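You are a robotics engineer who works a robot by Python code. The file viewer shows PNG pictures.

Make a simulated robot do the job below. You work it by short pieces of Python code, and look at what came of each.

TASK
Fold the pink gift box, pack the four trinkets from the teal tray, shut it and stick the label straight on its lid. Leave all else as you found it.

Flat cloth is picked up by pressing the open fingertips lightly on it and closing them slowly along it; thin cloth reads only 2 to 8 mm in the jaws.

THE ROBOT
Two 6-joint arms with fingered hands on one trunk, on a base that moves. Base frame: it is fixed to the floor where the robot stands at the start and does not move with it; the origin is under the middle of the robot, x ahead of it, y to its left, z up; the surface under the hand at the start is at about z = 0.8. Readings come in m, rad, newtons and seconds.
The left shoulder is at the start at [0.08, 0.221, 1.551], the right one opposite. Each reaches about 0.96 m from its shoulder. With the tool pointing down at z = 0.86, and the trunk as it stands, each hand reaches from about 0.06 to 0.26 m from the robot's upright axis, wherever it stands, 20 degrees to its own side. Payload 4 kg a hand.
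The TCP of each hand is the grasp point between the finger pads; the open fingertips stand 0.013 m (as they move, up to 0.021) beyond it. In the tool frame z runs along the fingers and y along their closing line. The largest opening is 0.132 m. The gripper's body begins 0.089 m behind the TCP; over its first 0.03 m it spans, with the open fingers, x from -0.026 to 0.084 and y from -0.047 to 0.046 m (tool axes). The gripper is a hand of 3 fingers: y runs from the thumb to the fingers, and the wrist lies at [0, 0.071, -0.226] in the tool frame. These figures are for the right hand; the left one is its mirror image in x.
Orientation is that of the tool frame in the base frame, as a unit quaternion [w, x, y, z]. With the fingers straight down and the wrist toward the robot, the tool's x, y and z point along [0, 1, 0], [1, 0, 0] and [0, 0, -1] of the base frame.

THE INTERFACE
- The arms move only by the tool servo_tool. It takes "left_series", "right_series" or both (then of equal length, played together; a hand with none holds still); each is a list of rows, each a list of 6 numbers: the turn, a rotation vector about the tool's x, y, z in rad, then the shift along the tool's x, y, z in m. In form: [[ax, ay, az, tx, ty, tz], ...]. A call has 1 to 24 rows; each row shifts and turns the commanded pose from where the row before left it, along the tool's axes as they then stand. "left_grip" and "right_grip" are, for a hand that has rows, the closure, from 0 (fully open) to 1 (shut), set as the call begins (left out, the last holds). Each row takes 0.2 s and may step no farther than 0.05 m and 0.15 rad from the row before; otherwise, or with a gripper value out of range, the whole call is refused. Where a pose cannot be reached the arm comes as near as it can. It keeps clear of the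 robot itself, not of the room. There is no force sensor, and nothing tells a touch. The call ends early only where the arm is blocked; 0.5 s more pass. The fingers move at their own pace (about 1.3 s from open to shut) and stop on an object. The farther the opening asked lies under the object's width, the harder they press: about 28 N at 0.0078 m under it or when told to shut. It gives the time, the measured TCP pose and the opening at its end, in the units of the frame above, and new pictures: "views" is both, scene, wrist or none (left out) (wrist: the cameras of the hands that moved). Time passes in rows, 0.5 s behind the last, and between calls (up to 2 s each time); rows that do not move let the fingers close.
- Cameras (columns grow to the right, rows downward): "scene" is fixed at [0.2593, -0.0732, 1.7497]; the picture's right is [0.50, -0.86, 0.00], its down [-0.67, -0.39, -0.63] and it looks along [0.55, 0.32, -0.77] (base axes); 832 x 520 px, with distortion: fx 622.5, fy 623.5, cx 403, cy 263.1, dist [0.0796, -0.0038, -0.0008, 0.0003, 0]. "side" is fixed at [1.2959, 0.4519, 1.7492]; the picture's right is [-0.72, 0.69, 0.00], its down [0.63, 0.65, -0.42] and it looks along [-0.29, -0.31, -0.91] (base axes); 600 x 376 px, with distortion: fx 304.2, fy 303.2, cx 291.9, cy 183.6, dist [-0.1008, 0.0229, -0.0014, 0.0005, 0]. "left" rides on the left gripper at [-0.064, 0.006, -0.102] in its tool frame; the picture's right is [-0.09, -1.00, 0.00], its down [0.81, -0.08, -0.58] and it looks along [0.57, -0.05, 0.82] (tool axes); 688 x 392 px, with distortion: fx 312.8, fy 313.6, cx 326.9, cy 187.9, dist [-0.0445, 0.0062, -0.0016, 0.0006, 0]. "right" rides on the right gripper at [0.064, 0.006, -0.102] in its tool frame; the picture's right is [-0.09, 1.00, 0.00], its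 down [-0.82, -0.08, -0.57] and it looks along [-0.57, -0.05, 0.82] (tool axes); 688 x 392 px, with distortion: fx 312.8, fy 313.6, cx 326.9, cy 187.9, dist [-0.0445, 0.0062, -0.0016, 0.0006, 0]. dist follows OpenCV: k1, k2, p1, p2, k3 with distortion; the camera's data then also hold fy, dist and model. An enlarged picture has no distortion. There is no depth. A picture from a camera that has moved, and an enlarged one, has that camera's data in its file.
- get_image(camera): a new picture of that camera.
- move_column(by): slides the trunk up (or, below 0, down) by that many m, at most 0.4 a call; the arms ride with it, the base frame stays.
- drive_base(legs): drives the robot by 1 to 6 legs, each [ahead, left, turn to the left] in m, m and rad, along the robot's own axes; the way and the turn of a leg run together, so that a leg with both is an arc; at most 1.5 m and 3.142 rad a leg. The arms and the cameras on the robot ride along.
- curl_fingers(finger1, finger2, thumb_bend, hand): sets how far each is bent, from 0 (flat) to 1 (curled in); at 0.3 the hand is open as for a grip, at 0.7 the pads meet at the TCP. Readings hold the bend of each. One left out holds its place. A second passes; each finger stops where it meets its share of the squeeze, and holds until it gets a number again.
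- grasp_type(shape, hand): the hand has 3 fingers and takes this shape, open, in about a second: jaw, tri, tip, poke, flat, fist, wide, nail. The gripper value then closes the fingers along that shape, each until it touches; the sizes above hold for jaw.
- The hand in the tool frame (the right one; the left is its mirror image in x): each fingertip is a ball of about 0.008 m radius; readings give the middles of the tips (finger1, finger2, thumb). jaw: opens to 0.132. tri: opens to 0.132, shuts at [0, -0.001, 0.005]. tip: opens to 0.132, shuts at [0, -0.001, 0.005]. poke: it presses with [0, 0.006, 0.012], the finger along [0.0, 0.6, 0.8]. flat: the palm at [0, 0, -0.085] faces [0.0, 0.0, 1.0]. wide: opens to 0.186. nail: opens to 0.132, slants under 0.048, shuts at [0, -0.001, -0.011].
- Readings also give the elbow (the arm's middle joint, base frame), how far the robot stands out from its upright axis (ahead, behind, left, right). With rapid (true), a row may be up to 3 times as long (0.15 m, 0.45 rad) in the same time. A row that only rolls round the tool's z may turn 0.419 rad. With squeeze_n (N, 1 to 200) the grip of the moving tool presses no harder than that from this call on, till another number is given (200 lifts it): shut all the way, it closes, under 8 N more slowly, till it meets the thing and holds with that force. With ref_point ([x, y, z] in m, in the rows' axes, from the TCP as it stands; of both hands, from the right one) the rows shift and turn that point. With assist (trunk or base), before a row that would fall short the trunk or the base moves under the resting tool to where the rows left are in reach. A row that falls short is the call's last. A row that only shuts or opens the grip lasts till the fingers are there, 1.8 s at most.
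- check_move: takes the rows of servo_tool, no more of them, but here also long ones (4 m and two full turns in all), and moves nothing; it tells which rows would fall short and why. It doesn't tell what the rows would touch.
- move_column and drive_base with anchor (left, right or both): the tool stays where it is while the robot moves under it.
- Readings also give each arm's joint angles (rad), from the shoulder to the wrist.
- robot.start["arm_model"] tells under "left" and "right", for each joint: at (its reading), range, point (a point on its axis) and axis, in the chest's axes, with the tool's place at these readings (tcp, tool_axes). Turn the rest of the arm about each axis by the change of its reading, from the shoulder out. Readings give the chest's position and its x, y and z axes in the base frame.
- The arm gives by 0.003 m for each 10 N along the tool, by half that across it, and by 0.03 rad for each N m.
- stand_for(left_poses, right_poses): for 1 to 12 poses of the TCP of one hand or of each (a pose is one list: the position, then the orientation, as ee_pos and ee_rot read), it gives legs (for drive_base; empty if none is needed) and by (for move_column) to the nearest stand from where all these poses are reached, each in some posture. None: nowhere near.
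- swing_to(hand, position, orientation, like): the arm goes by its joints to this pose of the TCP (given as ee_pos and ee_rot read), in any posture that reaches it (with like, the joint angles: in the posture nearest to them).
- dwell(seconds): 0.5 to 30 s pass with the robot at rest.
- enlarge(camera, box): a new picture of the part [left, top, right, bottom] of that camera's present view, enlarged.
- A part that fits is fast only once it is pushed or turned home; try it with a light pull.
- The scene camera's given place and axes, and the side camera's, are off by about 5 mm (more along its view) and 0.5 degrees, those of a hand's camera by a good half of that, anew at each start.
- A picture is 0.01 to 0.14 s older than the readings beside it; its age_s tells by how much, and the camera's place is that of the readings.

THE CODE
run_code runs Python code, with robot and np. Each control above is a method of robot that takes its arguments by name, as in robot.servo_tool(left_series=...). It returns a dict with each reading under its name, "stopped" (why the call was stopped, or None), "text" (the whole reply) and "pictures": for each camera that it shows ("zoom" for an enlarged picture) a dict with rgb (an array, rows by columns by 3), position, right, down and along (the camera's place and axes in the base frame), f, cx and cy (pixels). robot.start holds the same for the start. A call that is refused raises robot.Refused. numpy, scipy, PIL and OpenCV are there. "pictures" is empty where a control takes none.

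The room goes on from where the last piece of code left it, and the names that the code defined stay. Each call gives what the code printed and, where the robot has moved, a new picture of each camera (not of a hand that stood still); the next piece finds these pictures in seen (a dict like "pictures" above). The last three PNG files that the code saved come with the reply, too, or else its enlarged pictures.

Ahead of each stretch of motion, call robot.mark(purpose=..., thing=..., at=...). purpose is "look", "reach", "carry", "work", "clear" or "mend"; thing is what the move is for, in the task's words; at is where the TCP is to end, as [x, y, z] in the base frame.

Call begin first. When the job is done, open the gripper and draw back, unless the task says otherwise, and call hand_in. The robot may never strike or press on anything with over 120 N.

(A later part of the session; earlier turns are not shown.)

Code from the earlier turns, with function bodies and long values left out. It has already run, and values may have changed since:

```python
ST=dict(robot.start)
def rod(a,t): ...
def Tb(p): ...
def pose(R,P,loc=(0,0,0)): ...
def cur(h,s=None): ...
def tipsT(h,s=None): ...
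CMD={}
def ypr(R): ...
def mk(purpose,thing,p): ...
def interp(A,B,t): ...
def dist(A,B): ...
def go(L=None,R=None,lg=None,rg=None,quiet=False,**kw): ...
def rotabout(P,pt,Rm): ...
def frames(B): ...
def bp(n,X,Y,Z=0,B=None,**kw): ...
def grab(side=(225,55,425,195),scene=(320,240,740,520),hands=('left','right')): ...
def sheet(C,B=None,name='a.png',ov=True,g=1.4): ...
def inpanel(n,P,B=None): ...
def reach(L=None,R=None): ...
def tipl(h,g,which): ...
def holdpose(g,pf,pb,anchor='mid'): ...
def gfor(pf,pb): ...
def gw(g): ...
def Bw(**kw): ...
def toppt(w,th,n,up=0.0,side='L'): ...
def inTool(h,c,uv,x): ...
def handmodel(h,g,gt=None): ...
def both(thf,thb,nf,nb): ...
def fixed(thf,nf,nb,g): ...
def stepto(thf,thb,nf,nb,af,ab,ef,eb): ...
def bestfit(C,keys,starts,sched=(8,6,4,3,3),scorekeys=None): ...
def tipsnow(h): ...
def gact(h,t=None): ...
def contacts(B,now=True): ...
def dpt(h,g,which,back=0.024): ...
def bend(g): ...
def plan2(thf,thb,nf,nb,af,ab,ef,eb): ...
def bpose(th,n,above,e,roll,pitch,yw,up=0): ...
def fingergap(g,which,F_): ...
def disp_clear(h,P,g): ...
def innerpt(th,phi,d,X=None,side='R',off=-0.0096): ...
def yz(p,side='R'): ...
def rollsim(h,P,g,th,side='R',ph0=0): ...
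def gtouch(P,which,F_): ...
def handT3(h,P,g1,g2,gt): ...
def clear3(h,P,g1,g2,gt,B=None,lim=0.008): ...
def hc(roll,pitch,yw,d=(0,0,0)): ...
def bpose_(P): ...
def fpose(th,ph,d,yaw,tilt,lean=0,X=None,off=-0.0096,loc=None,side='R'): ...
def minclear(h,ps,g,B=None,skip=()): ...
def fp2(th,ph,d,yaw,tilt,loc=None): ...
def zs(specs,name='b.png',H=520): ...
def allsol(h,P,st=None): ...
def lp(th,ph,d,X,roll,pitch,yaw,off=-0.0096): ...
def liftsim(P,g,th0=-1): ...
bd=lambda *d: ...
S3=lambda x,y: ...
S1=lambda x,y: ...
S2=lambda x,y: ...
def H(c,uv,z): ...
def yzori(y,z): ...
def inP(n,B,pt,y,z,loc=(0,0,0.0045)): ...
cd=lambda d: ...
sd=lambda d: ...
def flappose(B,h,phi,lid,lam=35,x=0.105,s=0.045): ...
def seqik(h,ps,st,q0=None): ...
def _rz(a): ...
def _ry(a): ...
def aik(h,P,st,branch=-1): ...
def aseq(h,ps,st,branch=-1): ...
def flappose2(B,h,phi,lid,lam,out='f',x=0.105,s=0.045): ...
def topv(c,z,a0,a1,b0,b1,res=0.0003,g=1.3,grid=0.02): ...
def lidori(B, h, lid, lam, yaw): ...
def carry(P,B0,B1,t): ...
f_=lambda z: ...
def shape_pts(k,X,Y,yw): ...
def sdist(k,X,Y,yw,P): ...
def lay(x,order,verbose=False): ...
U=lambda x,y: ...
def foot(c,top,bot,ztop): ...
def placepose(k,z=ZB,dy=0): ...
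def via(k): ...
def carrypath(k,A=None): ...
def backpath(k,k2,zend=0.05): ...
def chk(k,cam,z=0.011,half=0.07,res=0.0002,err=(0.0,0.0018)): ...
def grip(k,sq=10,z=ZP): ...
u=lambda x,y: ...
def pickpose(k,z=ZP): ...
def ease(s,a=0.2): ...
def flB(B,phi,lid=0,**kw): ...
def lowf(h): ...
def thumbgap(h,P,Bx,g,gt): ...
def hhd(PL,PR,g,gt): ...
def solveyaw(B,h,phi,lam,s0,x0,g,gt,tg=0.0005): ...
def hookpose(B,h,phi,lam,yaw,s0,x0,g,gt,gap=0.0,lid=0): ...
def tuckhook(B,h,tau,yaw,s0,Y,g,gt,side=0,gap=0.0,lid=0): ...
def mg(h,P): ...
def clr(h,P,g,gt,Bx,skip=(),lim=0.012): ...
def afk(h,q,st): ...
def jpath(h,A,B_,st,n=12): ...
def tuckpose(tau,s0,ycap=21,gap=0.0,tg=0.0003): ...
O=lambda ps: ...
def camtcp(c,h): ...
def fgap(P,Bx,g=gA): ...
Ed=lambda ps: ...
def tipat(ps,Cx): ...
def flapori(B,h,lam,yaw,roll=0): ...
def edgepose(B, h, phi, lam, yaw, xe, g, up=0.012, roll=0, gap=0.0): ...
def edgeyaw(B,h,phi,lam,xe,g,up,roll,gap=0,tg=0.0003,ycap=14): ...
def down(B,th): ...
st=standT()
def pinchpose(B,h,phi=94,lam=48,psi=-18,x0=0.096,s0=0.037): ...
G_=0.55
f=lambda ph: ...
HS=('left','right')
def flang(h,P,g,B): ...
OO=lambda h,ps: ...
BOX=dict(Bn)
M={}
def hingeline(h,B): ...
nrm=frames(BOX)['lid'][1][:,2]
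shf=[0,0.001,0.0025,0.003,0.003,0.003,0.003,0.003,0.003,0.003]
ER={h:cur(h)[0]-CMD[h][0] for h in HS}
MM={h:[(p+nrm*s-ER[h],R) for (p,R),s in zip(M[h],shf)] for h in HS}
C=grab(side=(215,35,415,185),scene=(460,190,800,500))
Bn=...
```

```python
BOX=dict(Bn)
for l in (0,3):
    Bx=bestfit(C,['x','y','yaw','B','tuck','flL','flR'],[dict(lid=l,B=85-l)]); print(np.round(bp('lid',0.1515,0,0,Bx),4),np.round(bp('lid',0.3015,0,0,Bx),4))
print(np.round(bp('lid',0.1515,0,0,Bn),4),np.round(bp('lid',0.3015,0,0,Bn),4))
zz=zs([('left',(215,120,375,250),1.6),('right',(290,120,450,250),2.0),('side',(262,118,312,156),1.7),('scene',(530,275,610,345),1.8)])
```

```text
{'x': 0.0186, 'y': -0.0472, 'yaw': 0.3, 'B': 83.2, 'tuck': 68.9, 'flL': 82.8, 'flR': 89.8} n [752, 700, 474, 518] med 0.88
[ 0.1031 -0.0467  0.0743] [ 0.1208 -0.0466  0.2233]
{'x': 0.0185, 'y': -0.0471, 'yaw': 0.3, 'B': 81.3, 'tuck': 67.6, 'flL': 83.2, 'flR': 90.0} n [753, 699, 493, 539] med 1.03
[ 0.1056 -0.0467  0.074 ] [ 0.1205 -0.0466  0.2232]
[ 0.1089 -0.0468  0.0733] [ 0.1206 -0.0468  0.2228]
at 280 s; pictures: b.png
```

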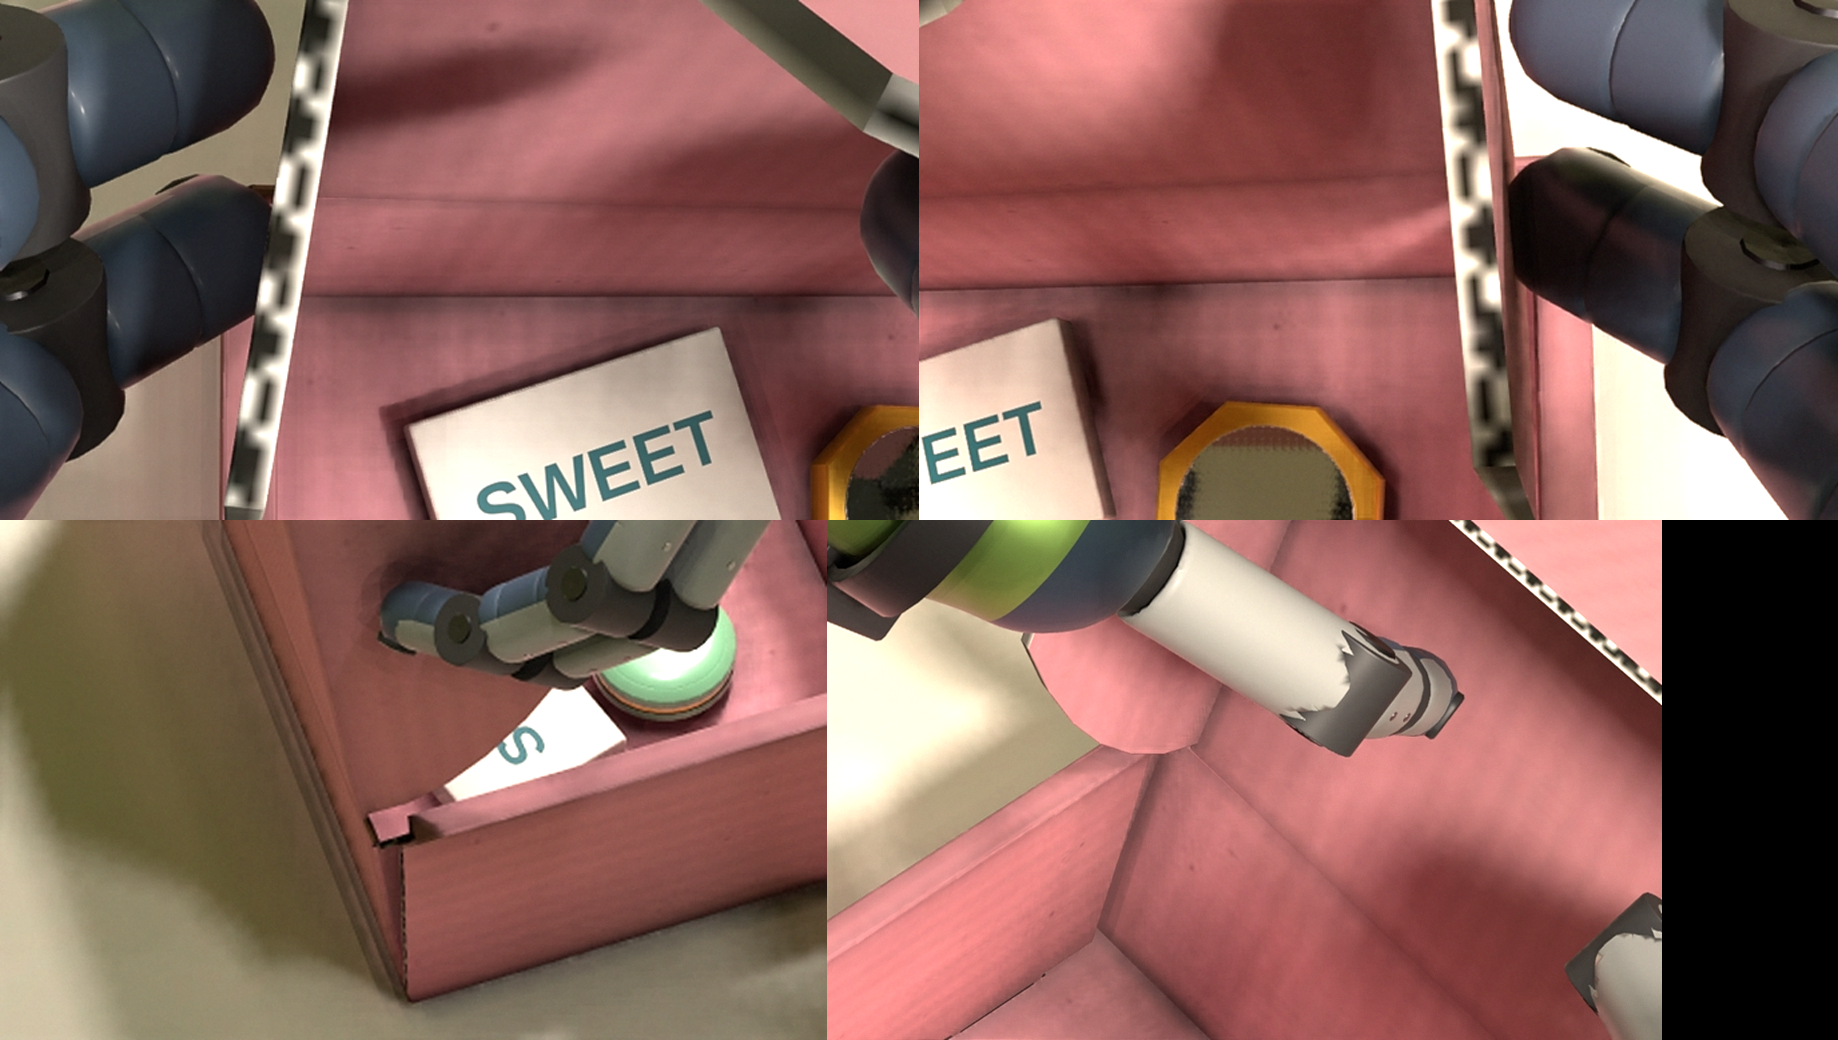

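```python
BOX=bestfit(C,['x','y','yaw','B','tuck','flL','flR'],[dict(lid=0,B=84)])
PZ={}
for h in HS:
    n='flR' if h=='right' else 'flL'; sg=-1 if h=='right' else 1
    q=inpanel(n,tipsT(h)[:2].mean(0),BOX); R=CMD[h][1]
    PZ[h]=pose(R,bp(n,q[0],q[1],-0.0008,dict(BOX,**{n:96})),(0,-0.0005,0.0047)); print(h,np.round(q,4),np.round(PZ[h][0],4),np.round(PZ[h][0]-cur(h)[0],4))
E2={'left':np.array([0.0005,0.0015,0]),'right':np.array([0.0004,-0.0005,0])}
S_={h:[interp(CMD[h],(PZ[h][0]-E2[h],PZ[h][1]),w) for w in(0.6,1,1,1)] for h in HS}
mk('work','pink gift box: dust flaps of the lid',PZ['right'][0])
go(S_['left'],S_['right'],lg=1.0,rg=1.0,squeeze_n=12)
C=grab(side=(215,35,415,185),scene=(460,190,800,500))
Bn=bestfit(C,['x','y','yaw','B','tuck','flL','flR'],[dict(flL=96,flR=96)]); sheet(C,Bn)
for h in HS: print(ST[h+'_fingertips'],np.round(inpanel('flR' if h=='right' else 'flL',tipsT(h),Bn),4))
```

```text
{'x': 0.0186, 'y': -0.0472, 'yaw': 0.3, 'B': 83.2, 'tuck': 69.0, 'flL': 82.9, 'flR': 89.8} n [752, 700, 474, 518] med 0.87
left [ 0.2397  0.1374 -0.0121] [0.081  0.0592 0.1685] [ 0.003   0.0191 -0.0084]
right [ 0.2391 -0.1374 -0.0108] [ 0.0821 -0.1527  0.1679] [ 0.0043 -0.0231 -0.0088]
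NOTE ["left joints allow a turn about the tool's z of: [1.047, -1.396]", "right joints allow a turn about the tool's z of: [0.873, -1.745]"]
left [0.0802 0.0598 0.1686] yaw,tilt,lean [ 96.1 -17.1 -44.1] gap 0.0182  err(mm) [-0.3  2.2  0.1] rot [ 0.1 -0.1 -0.1]
   tips [[0.0935, 0.075, 0.1711], [0.0776, 0.0872, 0.1515], [0.0805, 0.0589, 0.1689]] q [ 0.222 -0.023  2.009  1.082 -1.477  1.213]
right [ 0.0818 -0.1519  0.1675] yaw,tilt,lean [-96.9 -17.6  43.9] gap 0.0215  err(mm) [ 0.1  0.3 -0.4] rot [0.2 0.1 0. ]
   tips [[0.097, -0.1742, 0.1664], [0.0805, -0.1869, 0.1471], [0.0834, -0.1419, 0.1669]] q [-0.202 -0.031  2.012  0.845 -1.14   1.45 ]
t 282.5 stand [-0.496 -0.124  0.582  0.164] stopped None
{'x': 0.0063, 'y': -0.0497, 'yaw': -1.1, 'B': 78.8, 'tuck': 91.0, 'flL': 84.7, 'flR': 111.9} n [468, 667, 447, 338] med 1.08
[[-0.0124, 0.0156, 0.0041], [0.0117, 0.0299, 0.0038], [-0.0003, -0.0009, 0.0002]] [[ 0.2462  0.1344 -0.0172]
 [ 0.2238  0.1475 -0.0279]
 [ 0.2415  0.1448  0.0002]]
[[0.0121, 0.0233, 0.0064], [-0.012, 0.0383, 0.0055], [-0.0001, -0.0095, 0.0038]] [[ 0.2432 -0.1167 -0.0208]
 [ 0.2211 -0.1231 -0.0374]
 [ 0.2409 -0.1417  0.0037]]
at 284 s; pictures: scene, right, left, side, a.png
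```

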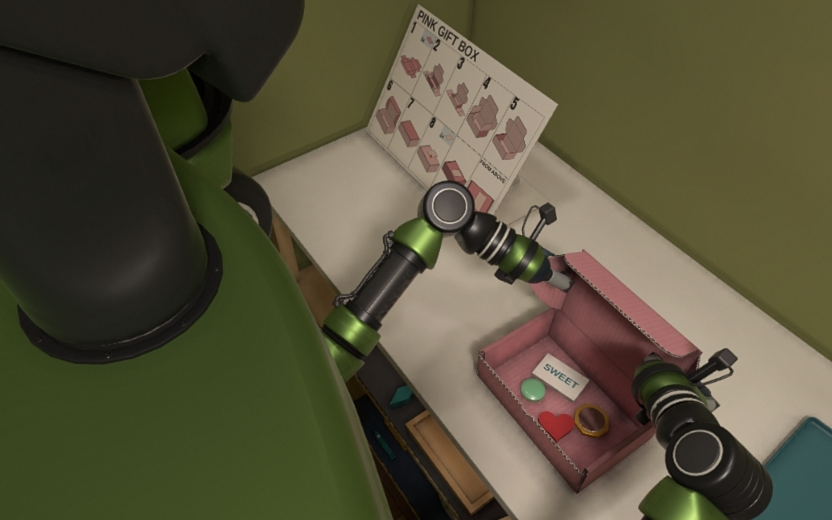

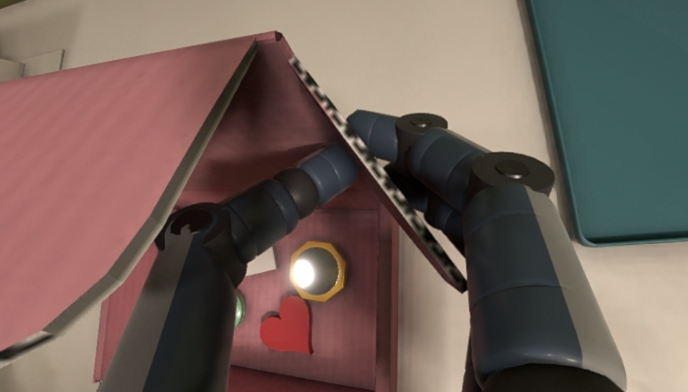

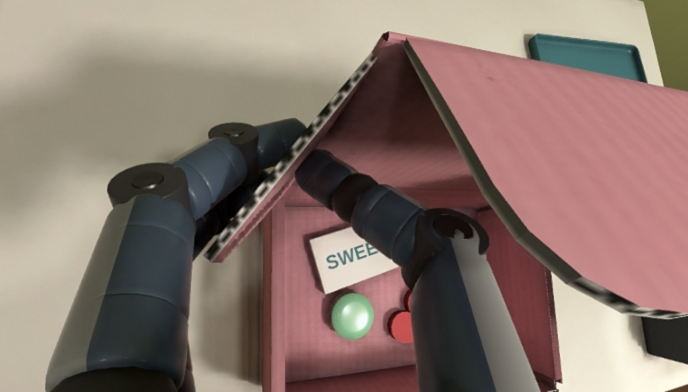

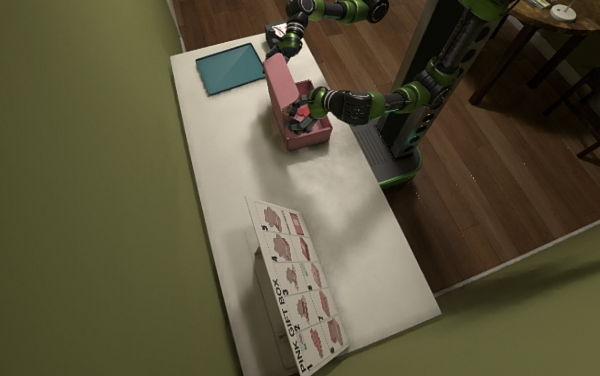

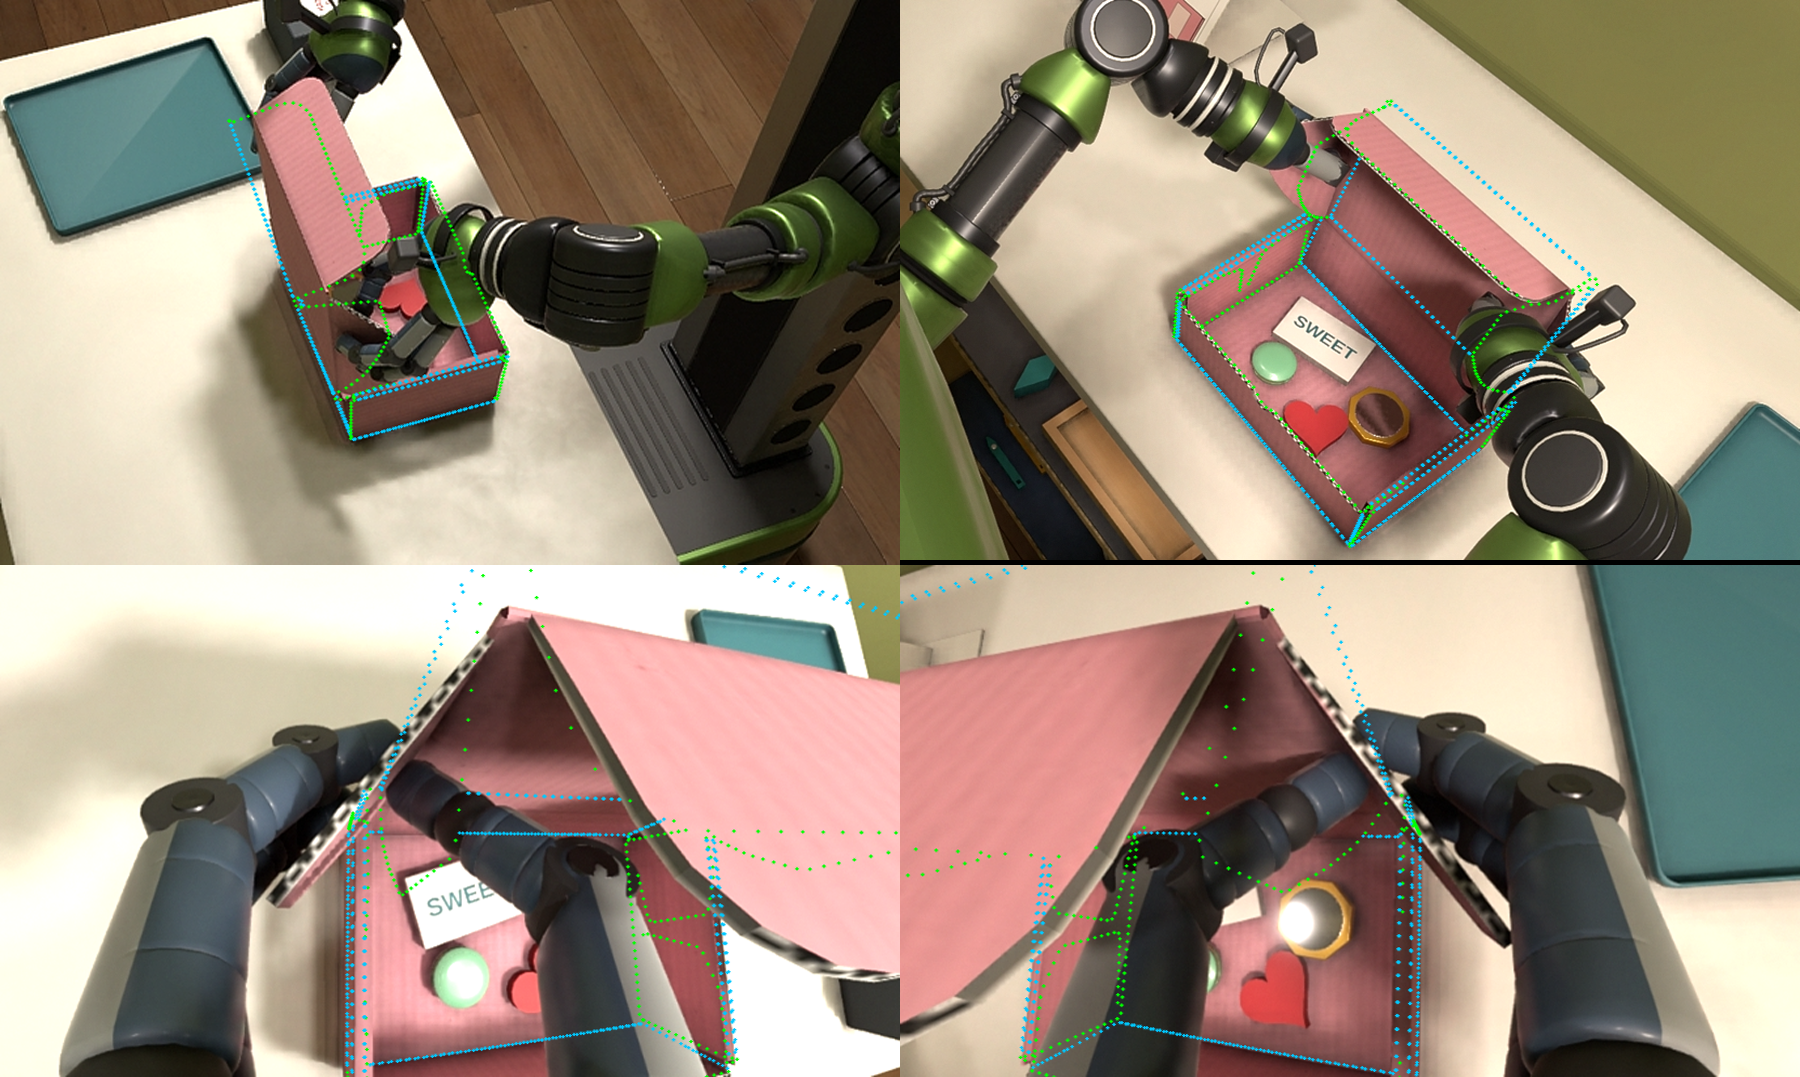

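```python
C=grab(side=(215,35,415,185),scene=(460,190,800,500)); BOX=dict(BOX,x=0.0063,y=-0.0497,yaw=-1.1)
Bn=bestfit(C,['x','y','yaw','B','tuck','flL','flR'],[dict(flL=55,flR=52,B=85),dict(flL=60,flR=50,B=86)]); sheet(C,Bn)
for h in HS: print(ST[h+'_bend'],np.round(inpanel('flR' if h=='right' else 'flL',tipsT(h),Bn),4),np.round(inpanel('lid',tipsT(h)[2],Bn),4))
```

```text
{'x': 0.0067, 'y': -0.0485, 'yaw': -1.1, 'B': 85.0, 'tuck': 69.8, 'flL': 53.6, 'flR': 54.5} n [731, 791, 458, 375] med 0.99
[0.66, 0.57, 0.76] [[ 0.2479  0.1236 -0.0108]
 [ 0.227   0.1422 -0.0118]
 [ 0.2446  0.124   0.0097]] [0.2446 0.1088 0.0187]
[0.61, 0.52, 0.7] [[ 0.244  -0.1157 -0.0151]
 [ 0.2233 -0.135  -0.0173]
 [ 0.2432 -0.1086  0.0193]] [ 0.2432 -0.0919  0.0118]
at 284 s; pictures: a.png
```

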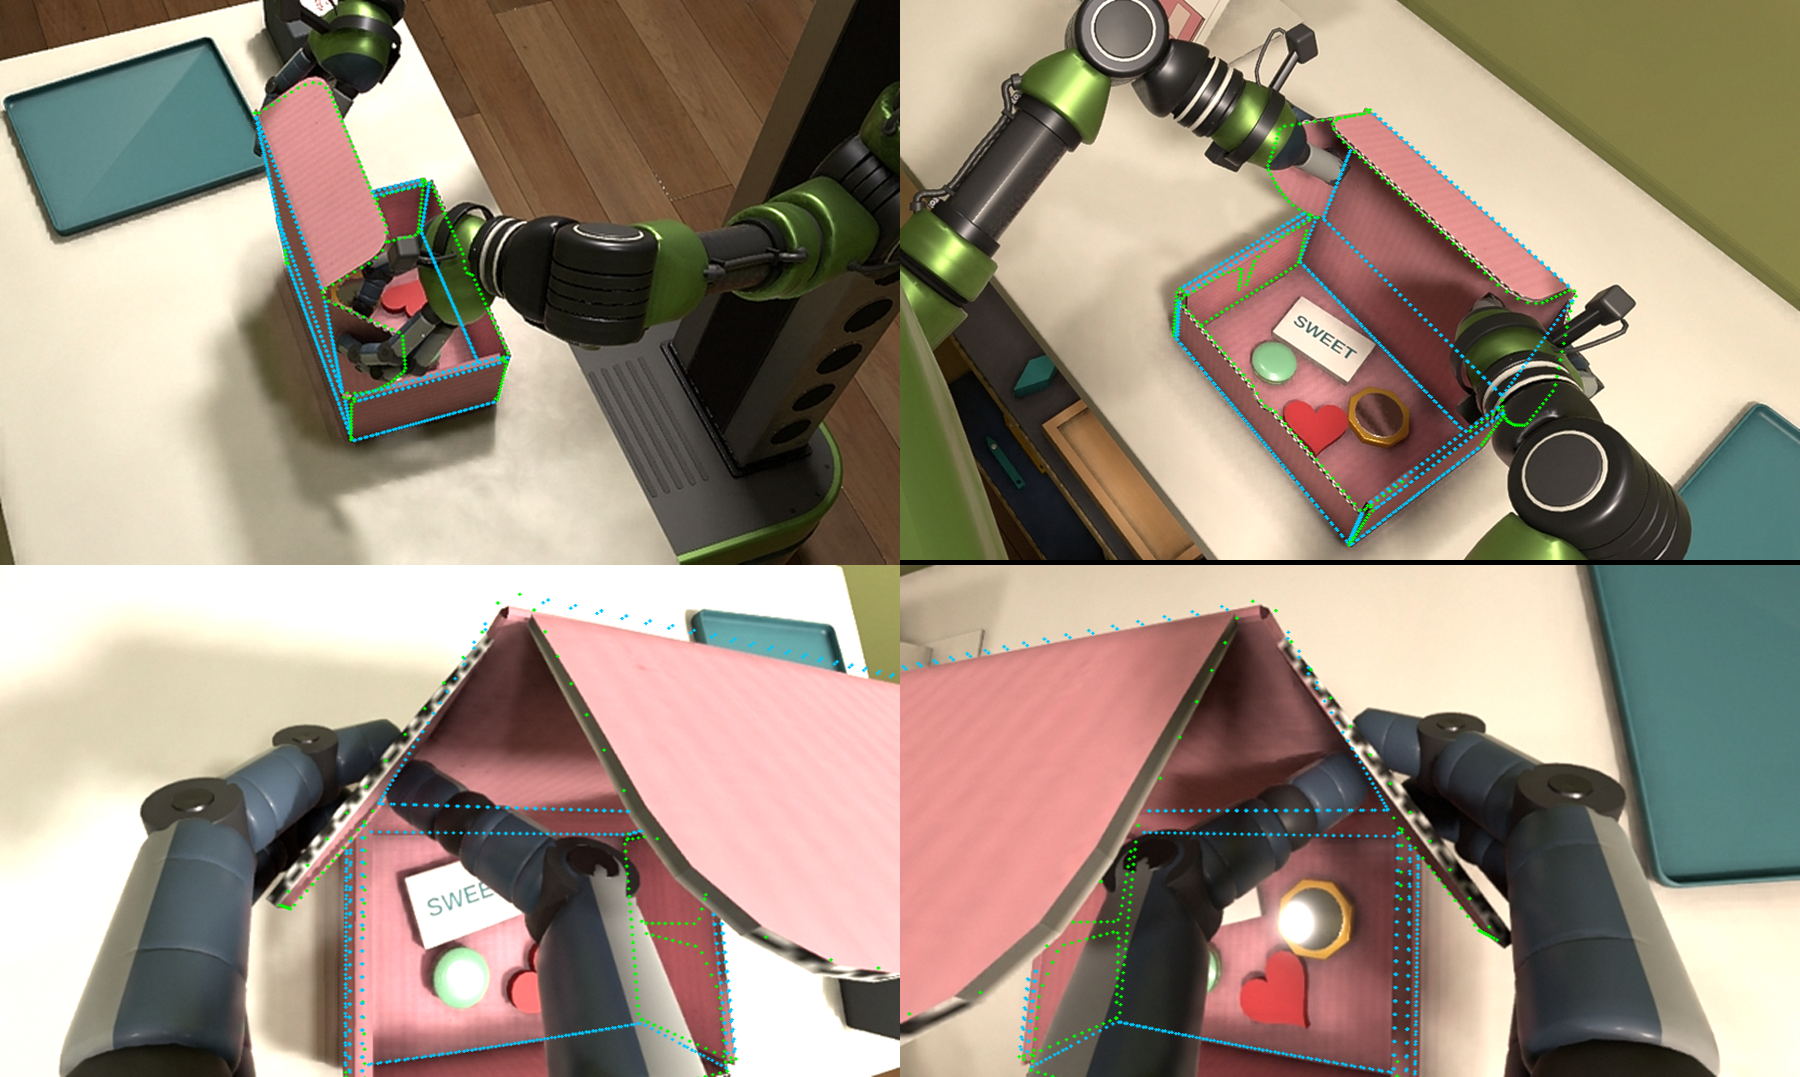

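```python
r=robot.check_move(right_series=[[0,0,0,0,0,0]]); print(r['text'][:1500]); print(list(r.keys()))
zs([('left',(170,90,370,280),1.6),('right',(290,90,490,300),2.2)])
```

```text
every row is in reach
right fingertips at the last pose, as now bent (base frame): [[0.821, -0.186, 0.973], [0.802, -0.189, 0.954], [0.815, -0.17, 0.97]]
['stopped', 'text', 'every row is in reach', 'right fingertips at the last pose, as now bent (base frame)', 'pictures']
at 284 s; pictures: scene, side, b.png
```

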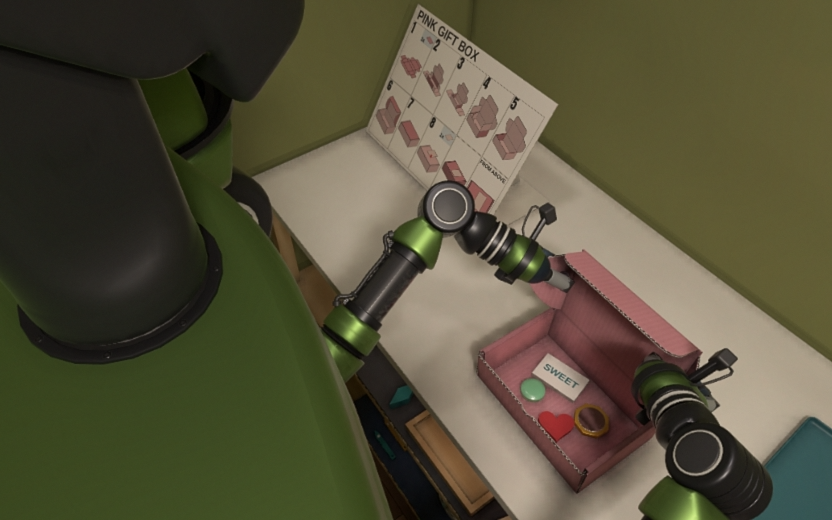

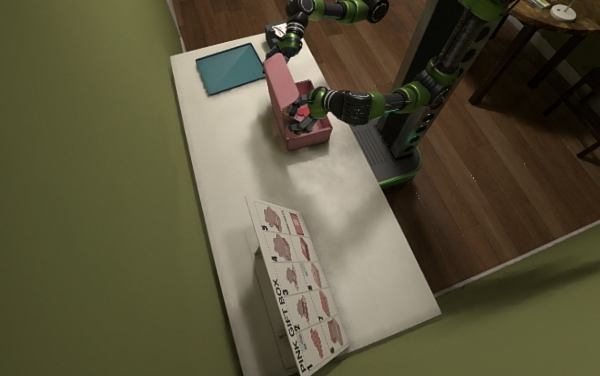

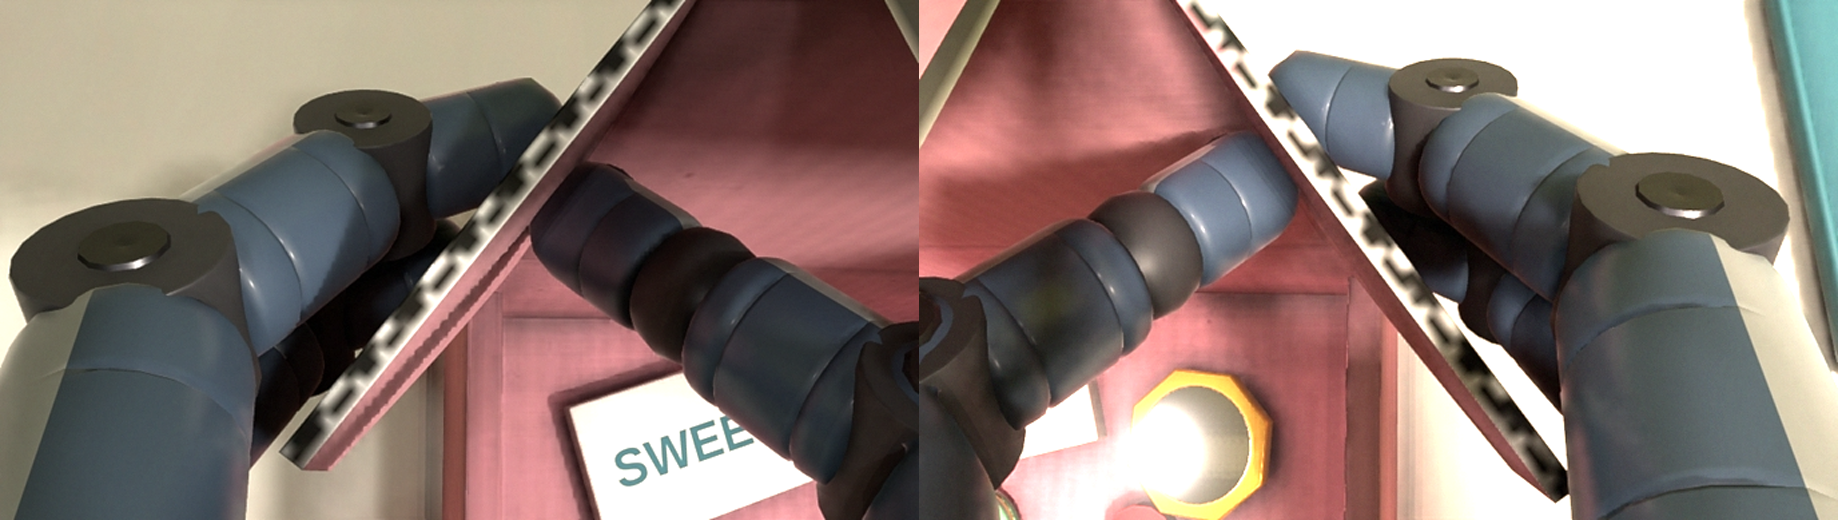

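```python
def tipsNow():
    r=robot.check_move(left_series=[[0]*6],right_series=[[0]*6]); out={}
    for l in r['text'].split('\n'):
        if 'fingertips' in l: out[l.split()[0]]=np.array([Tb(p) for p in eval(l.split(':')[-1])])
    return out
TN=tipsNow()
for h in HS:
    P=cur(h); print(h,'tool',np.round((TN[h]-P[0])@P[1],4).tolist()); print('   flap',np.round(inpanel('flR' if h=='right' else 'flL',TN[h],Bn),4).tolist())
```

```text
left tool [[-0.0123, 0.0134, 0.0053], [0.0124, 0.0269, 0.0052], [0.0002, 0.0013, 0.0007]]
   flap [[0.2475, 0.1217, -0.0093], [0.2262, 0.14, -0.0094], [0.2434, 0.1249, 0.0079]]
right tool [[0.0119, 0.0147, 0.0041], [-0.0118, 0.0277, 0.0038], [0.0, 0.0025, 0.0004]]
   flap [[0.247, -0.1136, -0.007], [0.2267, -0.1314, -0.0078], [0.2429, -0.1166, 0.0096]]
at 284 s; pictures: scene, side
```

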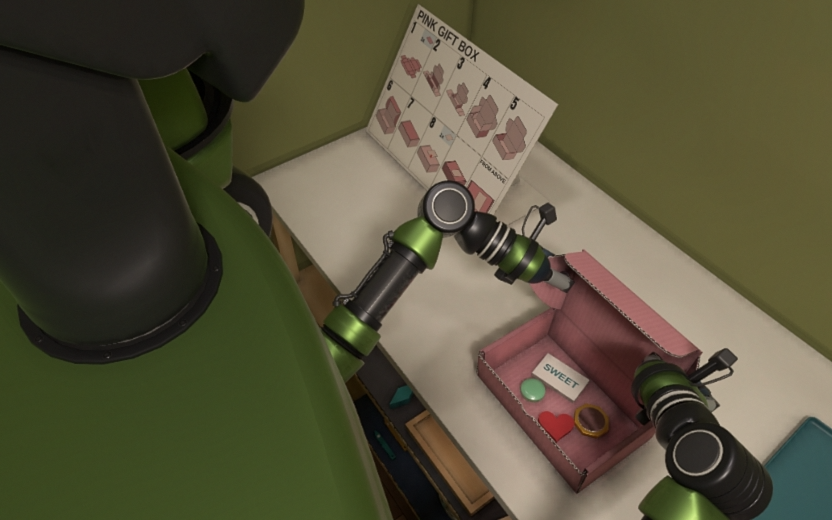

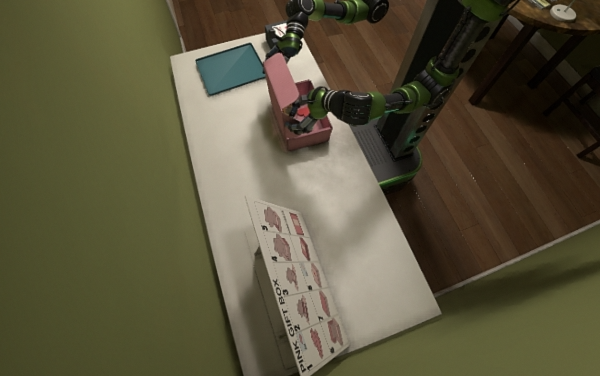

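```python
BOX=dict(Bn); LP=50; X0=0.094; S0=0.039
def pp(B,h,phi,psi): return pinchpose(B,h,phi=phi,lam=LP,psi=psi,x0=X0,s0=S0)
RG={h:pp(BOX,h,54,20)[0] for h in HS}
gR=0.68
MV={h:[interp(CMD[h],RG[h],k/4) for k in range(1,5)] for h in HS}
for h in HS: print(h,dist(CMD[h],RG[h]),minclear(h,MV[h],gR),clr(h,CMD[h],gR,gR,BOX),clr(h,RG[h],1,1,BOX),np.round(aik(h,RG[h],st)[0],2))
th0=BOX['B']+BOX['lid']-90
for phi,psi,th in((54,20,th0),(74,1,th0),(95,-18,th0),(95,-18,15),(95,-18,30),(95,-18,40),(95,-18,46)):
    Bq=down(BOX,th); P,Bx=pp(Bq,'right',phi,psi); PL_=pp(Bq,'left',phi,psi)[0]
    print(phi,'%.0f'%th,np.round(P[0],3),np.round(ypr(P[1])),np.round(aik('right',P,st)[0],2),np.round(aik('left',PL_,st)[0],2),clr('right',P,1,1,Bx,('flR',),lim=0.02))
```

```text
left (np.float64(0.028990087566178407), np.float64(0.49727278741586745)) {'lid': (16.6, 'thtip', 0), 'flL': (5.4, 'f2tip', 0)} {'lid': 'thtip 10.7', 'flL': 'f2tip 0.2'} {'flL': 'f2tip -1.0'} [ 0.23  0.01  2.06  0.88 -1.75  0.88]
right (np.float64(0.03627811620106858), np.float64(0.48144899844113925)) {'lid': (13.3, 'thtip', 0), 'flR': (5.3, 'f2tip', 0)} {'lid': 'thtip 6.3', 'flR': 'f2tip -0.2'} {'flR': 'thtip -0.9'} [-0.19 -0.03  2.1   0.67 -1.47  1.17]
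54 -5 [ 0.061 -0.181  0.174] [-58.  16.  46.] [-0.19 -0.03  2.1   0.67 -1.47  1.17] [ 0.23  0.01  2.06  0.88 -1.75  0.88] {}
74 -5 [ 0.055 -0.169  0.175] [-77.  -1.  45.] [-0.19 -0.04  2.09  0.77 -1.37  1.34] [ 0.24 -0.    2.05  1.   -1.69  1.07] {}
95 -5 [ 0.054 -0.155  0.175] [-96. -17.  45.] [-0.2  -0.09  2.09  0.86 -1.15  1.43] [ 0.24 -0.06  2.05  1.12 -1.53  1.18] {}
95 15 [ 0.02  -0.155  0.157] [-99. -21.  65.] [-0.26 -0.32  2.06  1.09 -0.78  0.86] [ 0.31 -0.28  2.03  1.32 -1.36  0.62] {}
95 30 [ 0.001 -0.154  0.137] [-109.  -32.   80.] [-0.3  -0.4   1.91  1.56 -0.62  0.15] [ 0.36 -0.36  1.88  1.53 -1.33  0.14] {}
95 40 [-0.009 -0.154  0.122] [ 177. -106.   87.] [-0.32 -0.39  1.76  1.93 -0.65 -0.38] [ 0.37 -0.35  1.73  1.66 -1.36 -0.18] {}
95 46 [-0.013 -0.154  0.111] [ 117. -167.   83.] [-0.32 -0.37  1.64  2.11 -0.72 -0.66] [ 0.38 -0.33  1.61  1.74 -1.4  -0.37] {'F': 'thprox 18.6', 'oR': 'f2dist 12.8', 'sR': 'f2dist 13.3', 'iR': 'f2dist 14.4'}
at 284 s; pictures: none, as the robot has not moved
```

```python
E2={'left':np.array([0.0,0.0018,0]),'right':np.array([0.0002,-0.0003,0])}
MV={h:[interp(CMD[h],(RG[h][0]-E2[h],RG[h][1]),k/4) for k in range(1,5)] for h in HS}
mk('mend','pink gift box: dust flaps of the lid',RG['right'][0])
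go(MV['left'],MV['right'],lg=gw(gR),rg=gR)
C=grab(side=(215,35,415,185),scene=(460,190,800,500))
Bn=bestfit(C,['x','y','yaw','B','tuck','flL','flR'],[dict(flL=52,flR=52)]); sheet(C,Bn)
for h in HS: print(ST[h+'_bend'],np.round(inpanel('flR' if h=='right' else 'flL',tipsT(h),Bn),4).tolist())
```

```text
NOTE ["left joints allow a turn about the tool's z of: [0.524, -1.92]", "right joints allow a turn about the tool's z of: [1.396, -1.047]"]
left [0.0648 0.0793 0.1748] yaw,tilt,lean [ 56.1  15.6 -45.8] gap 0.0441  err(mm) [-0.9 -0.9  0.7] rot [-0.   0.2 -0.1]
   tips [[0.0859, 0.1006, 0.1858], [0.0742, 0.1148, 0.1687], [0.0557, 0.0516, 0.1656]] q [ 0.229  0.003  2.075  0.883 -1.758  0.887]
right [ 0.0616 -0.1808  0.1728] yaw,tilt,lean [-58.3  15.5  45.9] gap 0.0445  err(mm) [ 1.1  0.1 -1.3] rot [0.2 0.1 0.1]
   tips [[0.0828, -0.203, 0.1838], [0.0694, -0.2164, 0.1674], [0.0537, -0.1536, 0.1643]] q [-0.194 -0.033  2.112  0.667 -1.468  1.176]
t 285.1 stand [-0.496 -0.124  0.582  0.164] stopped None
{'x': 0.0029, 'y': -0.0497, 'yaw': -0.3, 'B': 84.7, 'tuck': 70.1, 'flL': 40.5, 'flR': 45.2} n [726, 751, 374, 367] med 0.79
[0.57, 0.54, 0.58] [[0.2622, 0.1479, -0.0201], [0.2442, 0.1652, -0.0215], [0.2394, 0.1286, 0.033]]
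[0.57, 0.54, 0.58] [[0.2601, -0.1485, -0.024], [0.2426, -0.1664, -0.0252], [0.238, -0.1333, 0.0303]]
at 285 s; pictures: scene, right, left, side, a.png
```

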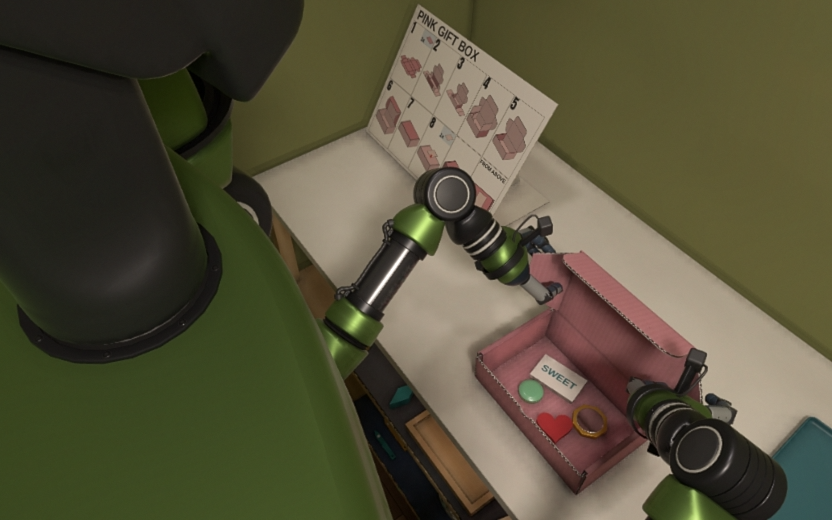

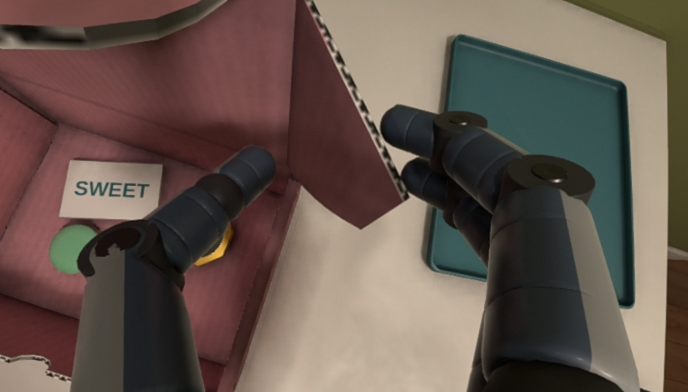

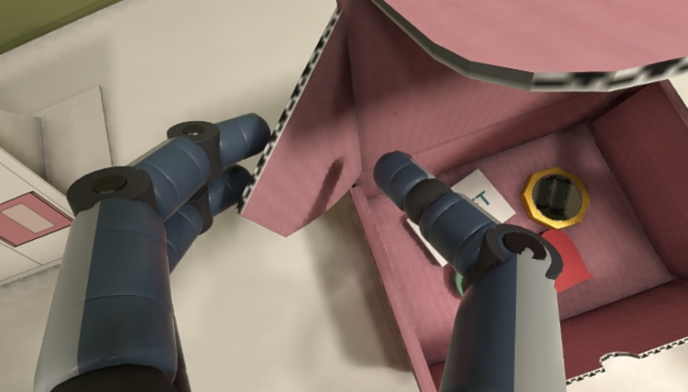

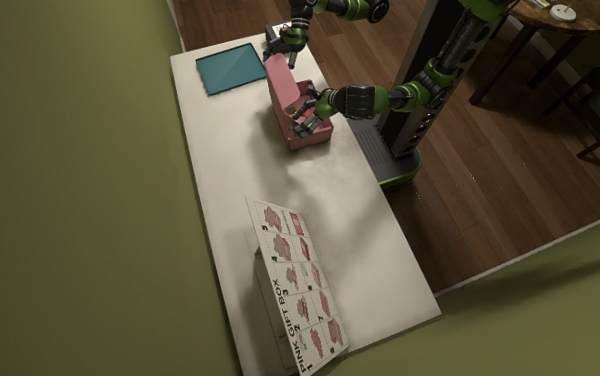

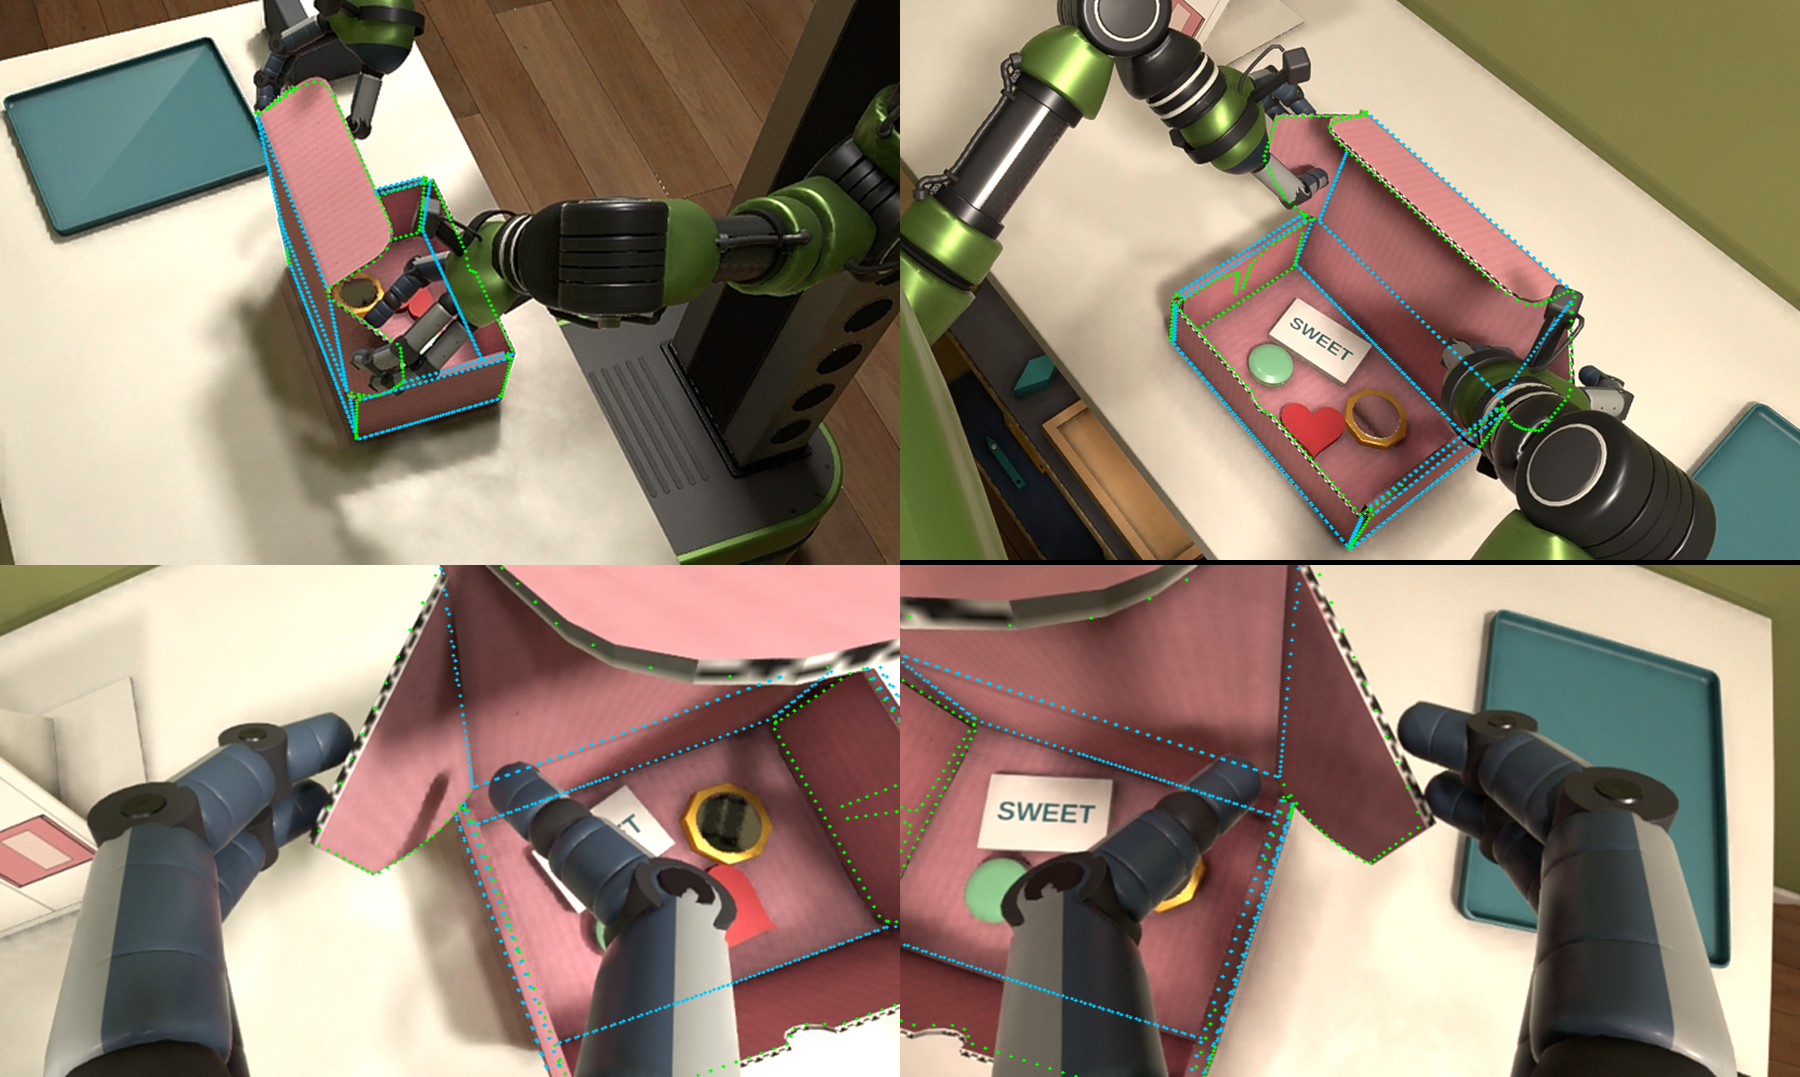

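```python
BOX=dict(Bn)
go([CMD['left']],[CMD['right']],lg=1.0,rg=1.0,squeeze_n=16)
C=grab(side=(215,35,415,185),scene=(460,190,800,500))
Bn=bestfit(C,['x','y','yaw','B','tuck','flL','flR'],[{},dict(flL=48,flR=50)]); sheet(C,Bn)
TN=tipsNow()
for h in HS:
    P=cur(h); print(h,ST[h+'_fingertips'],'now',np.round((TN[h]-P[0])@P[1],4).tolist()); print('   flap',np.round(inpanel('flR' if h=='right' else 'flL',TN[h],Bn),4).tolist())
```

```text
NOTE ["left joints allow a turn about the tool's z of: [0.524, -1.92]", "right joints allow a turn about the tool's z of: [1.396, -1.047]"]
left [0.065  0.079  0.1746] yaw,tilt,lean [ 56.3  15.5 -45.8] gap 0.0  err(mm) [-0.7 -1.2  0.5] rot [-0.1  0.2  0. ]
   tips [[0.0789, 0.0815, 0.1809], [0.0647, 0.0923, 0.1648], [0.0653, 0.0727, 0.1712]] q [ 0.229  0.003  2.075  0.885 -1.758  0.887]
right [ 0.0616 -0.1805  0.1725] yaw,tilt,lean [-58.3  15.5  45.8] gap 0.0012  err(mm) [ 1.1  0.4 -1.6] rot [0.1 0.2 0.1]
   tips [[0.0756, -0.1824, 0.1797], [0.0623, -0.194, 0.1629], [0.0624, -0.1751, 0.1692]] q [-0.194 -0.033  2.112  0.667 -1.47   1.176]
t 287.4 stand [-0.496 -0.124  0.582  0.164] stopped None
{'x': 0.0025, 'y': -0.0498, 'yaw': -0.3, 'B': 85.0, 'tuck': 70.2, 'flL': 48.4, 'flR': 51.9} n [711, 742, 326, 347] med 0.76
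left [[-0.0116, 0.0086, 0.0054], [0.0124, 0.0101, 0.0042], [-0.0002, -0.0063, 0.0035]] now [[-0.0118, 0.0104, 0.0064], [0.0128, 0.0121, 0.006], [0.0006, -0.0037, 0.0042]]
   flap [[0.2568, 0.1358, -0.0099], [0.2387, 0.1525, -0.0098], [0.2456, 0.1405, 0.0046]]
right [[0.0128, 0.008, 0.0051], [-0.0114, 0.0109, 0.0051], [0.0001, -0.0053, 0.0035]] now [[0.0121, 0.0076, 0.0028], [-0.0116, 0.0106, 0.0037], [0.0005, -0.0063, 0.0014]]
   flap [[0.2563, -0.1391, -0.0077], [0.2383, -0.1546, -0.0099], [0.2453, -0.1433, 0.0062]]
at 287 s; pictures: scene, right, left, side, a.png
```

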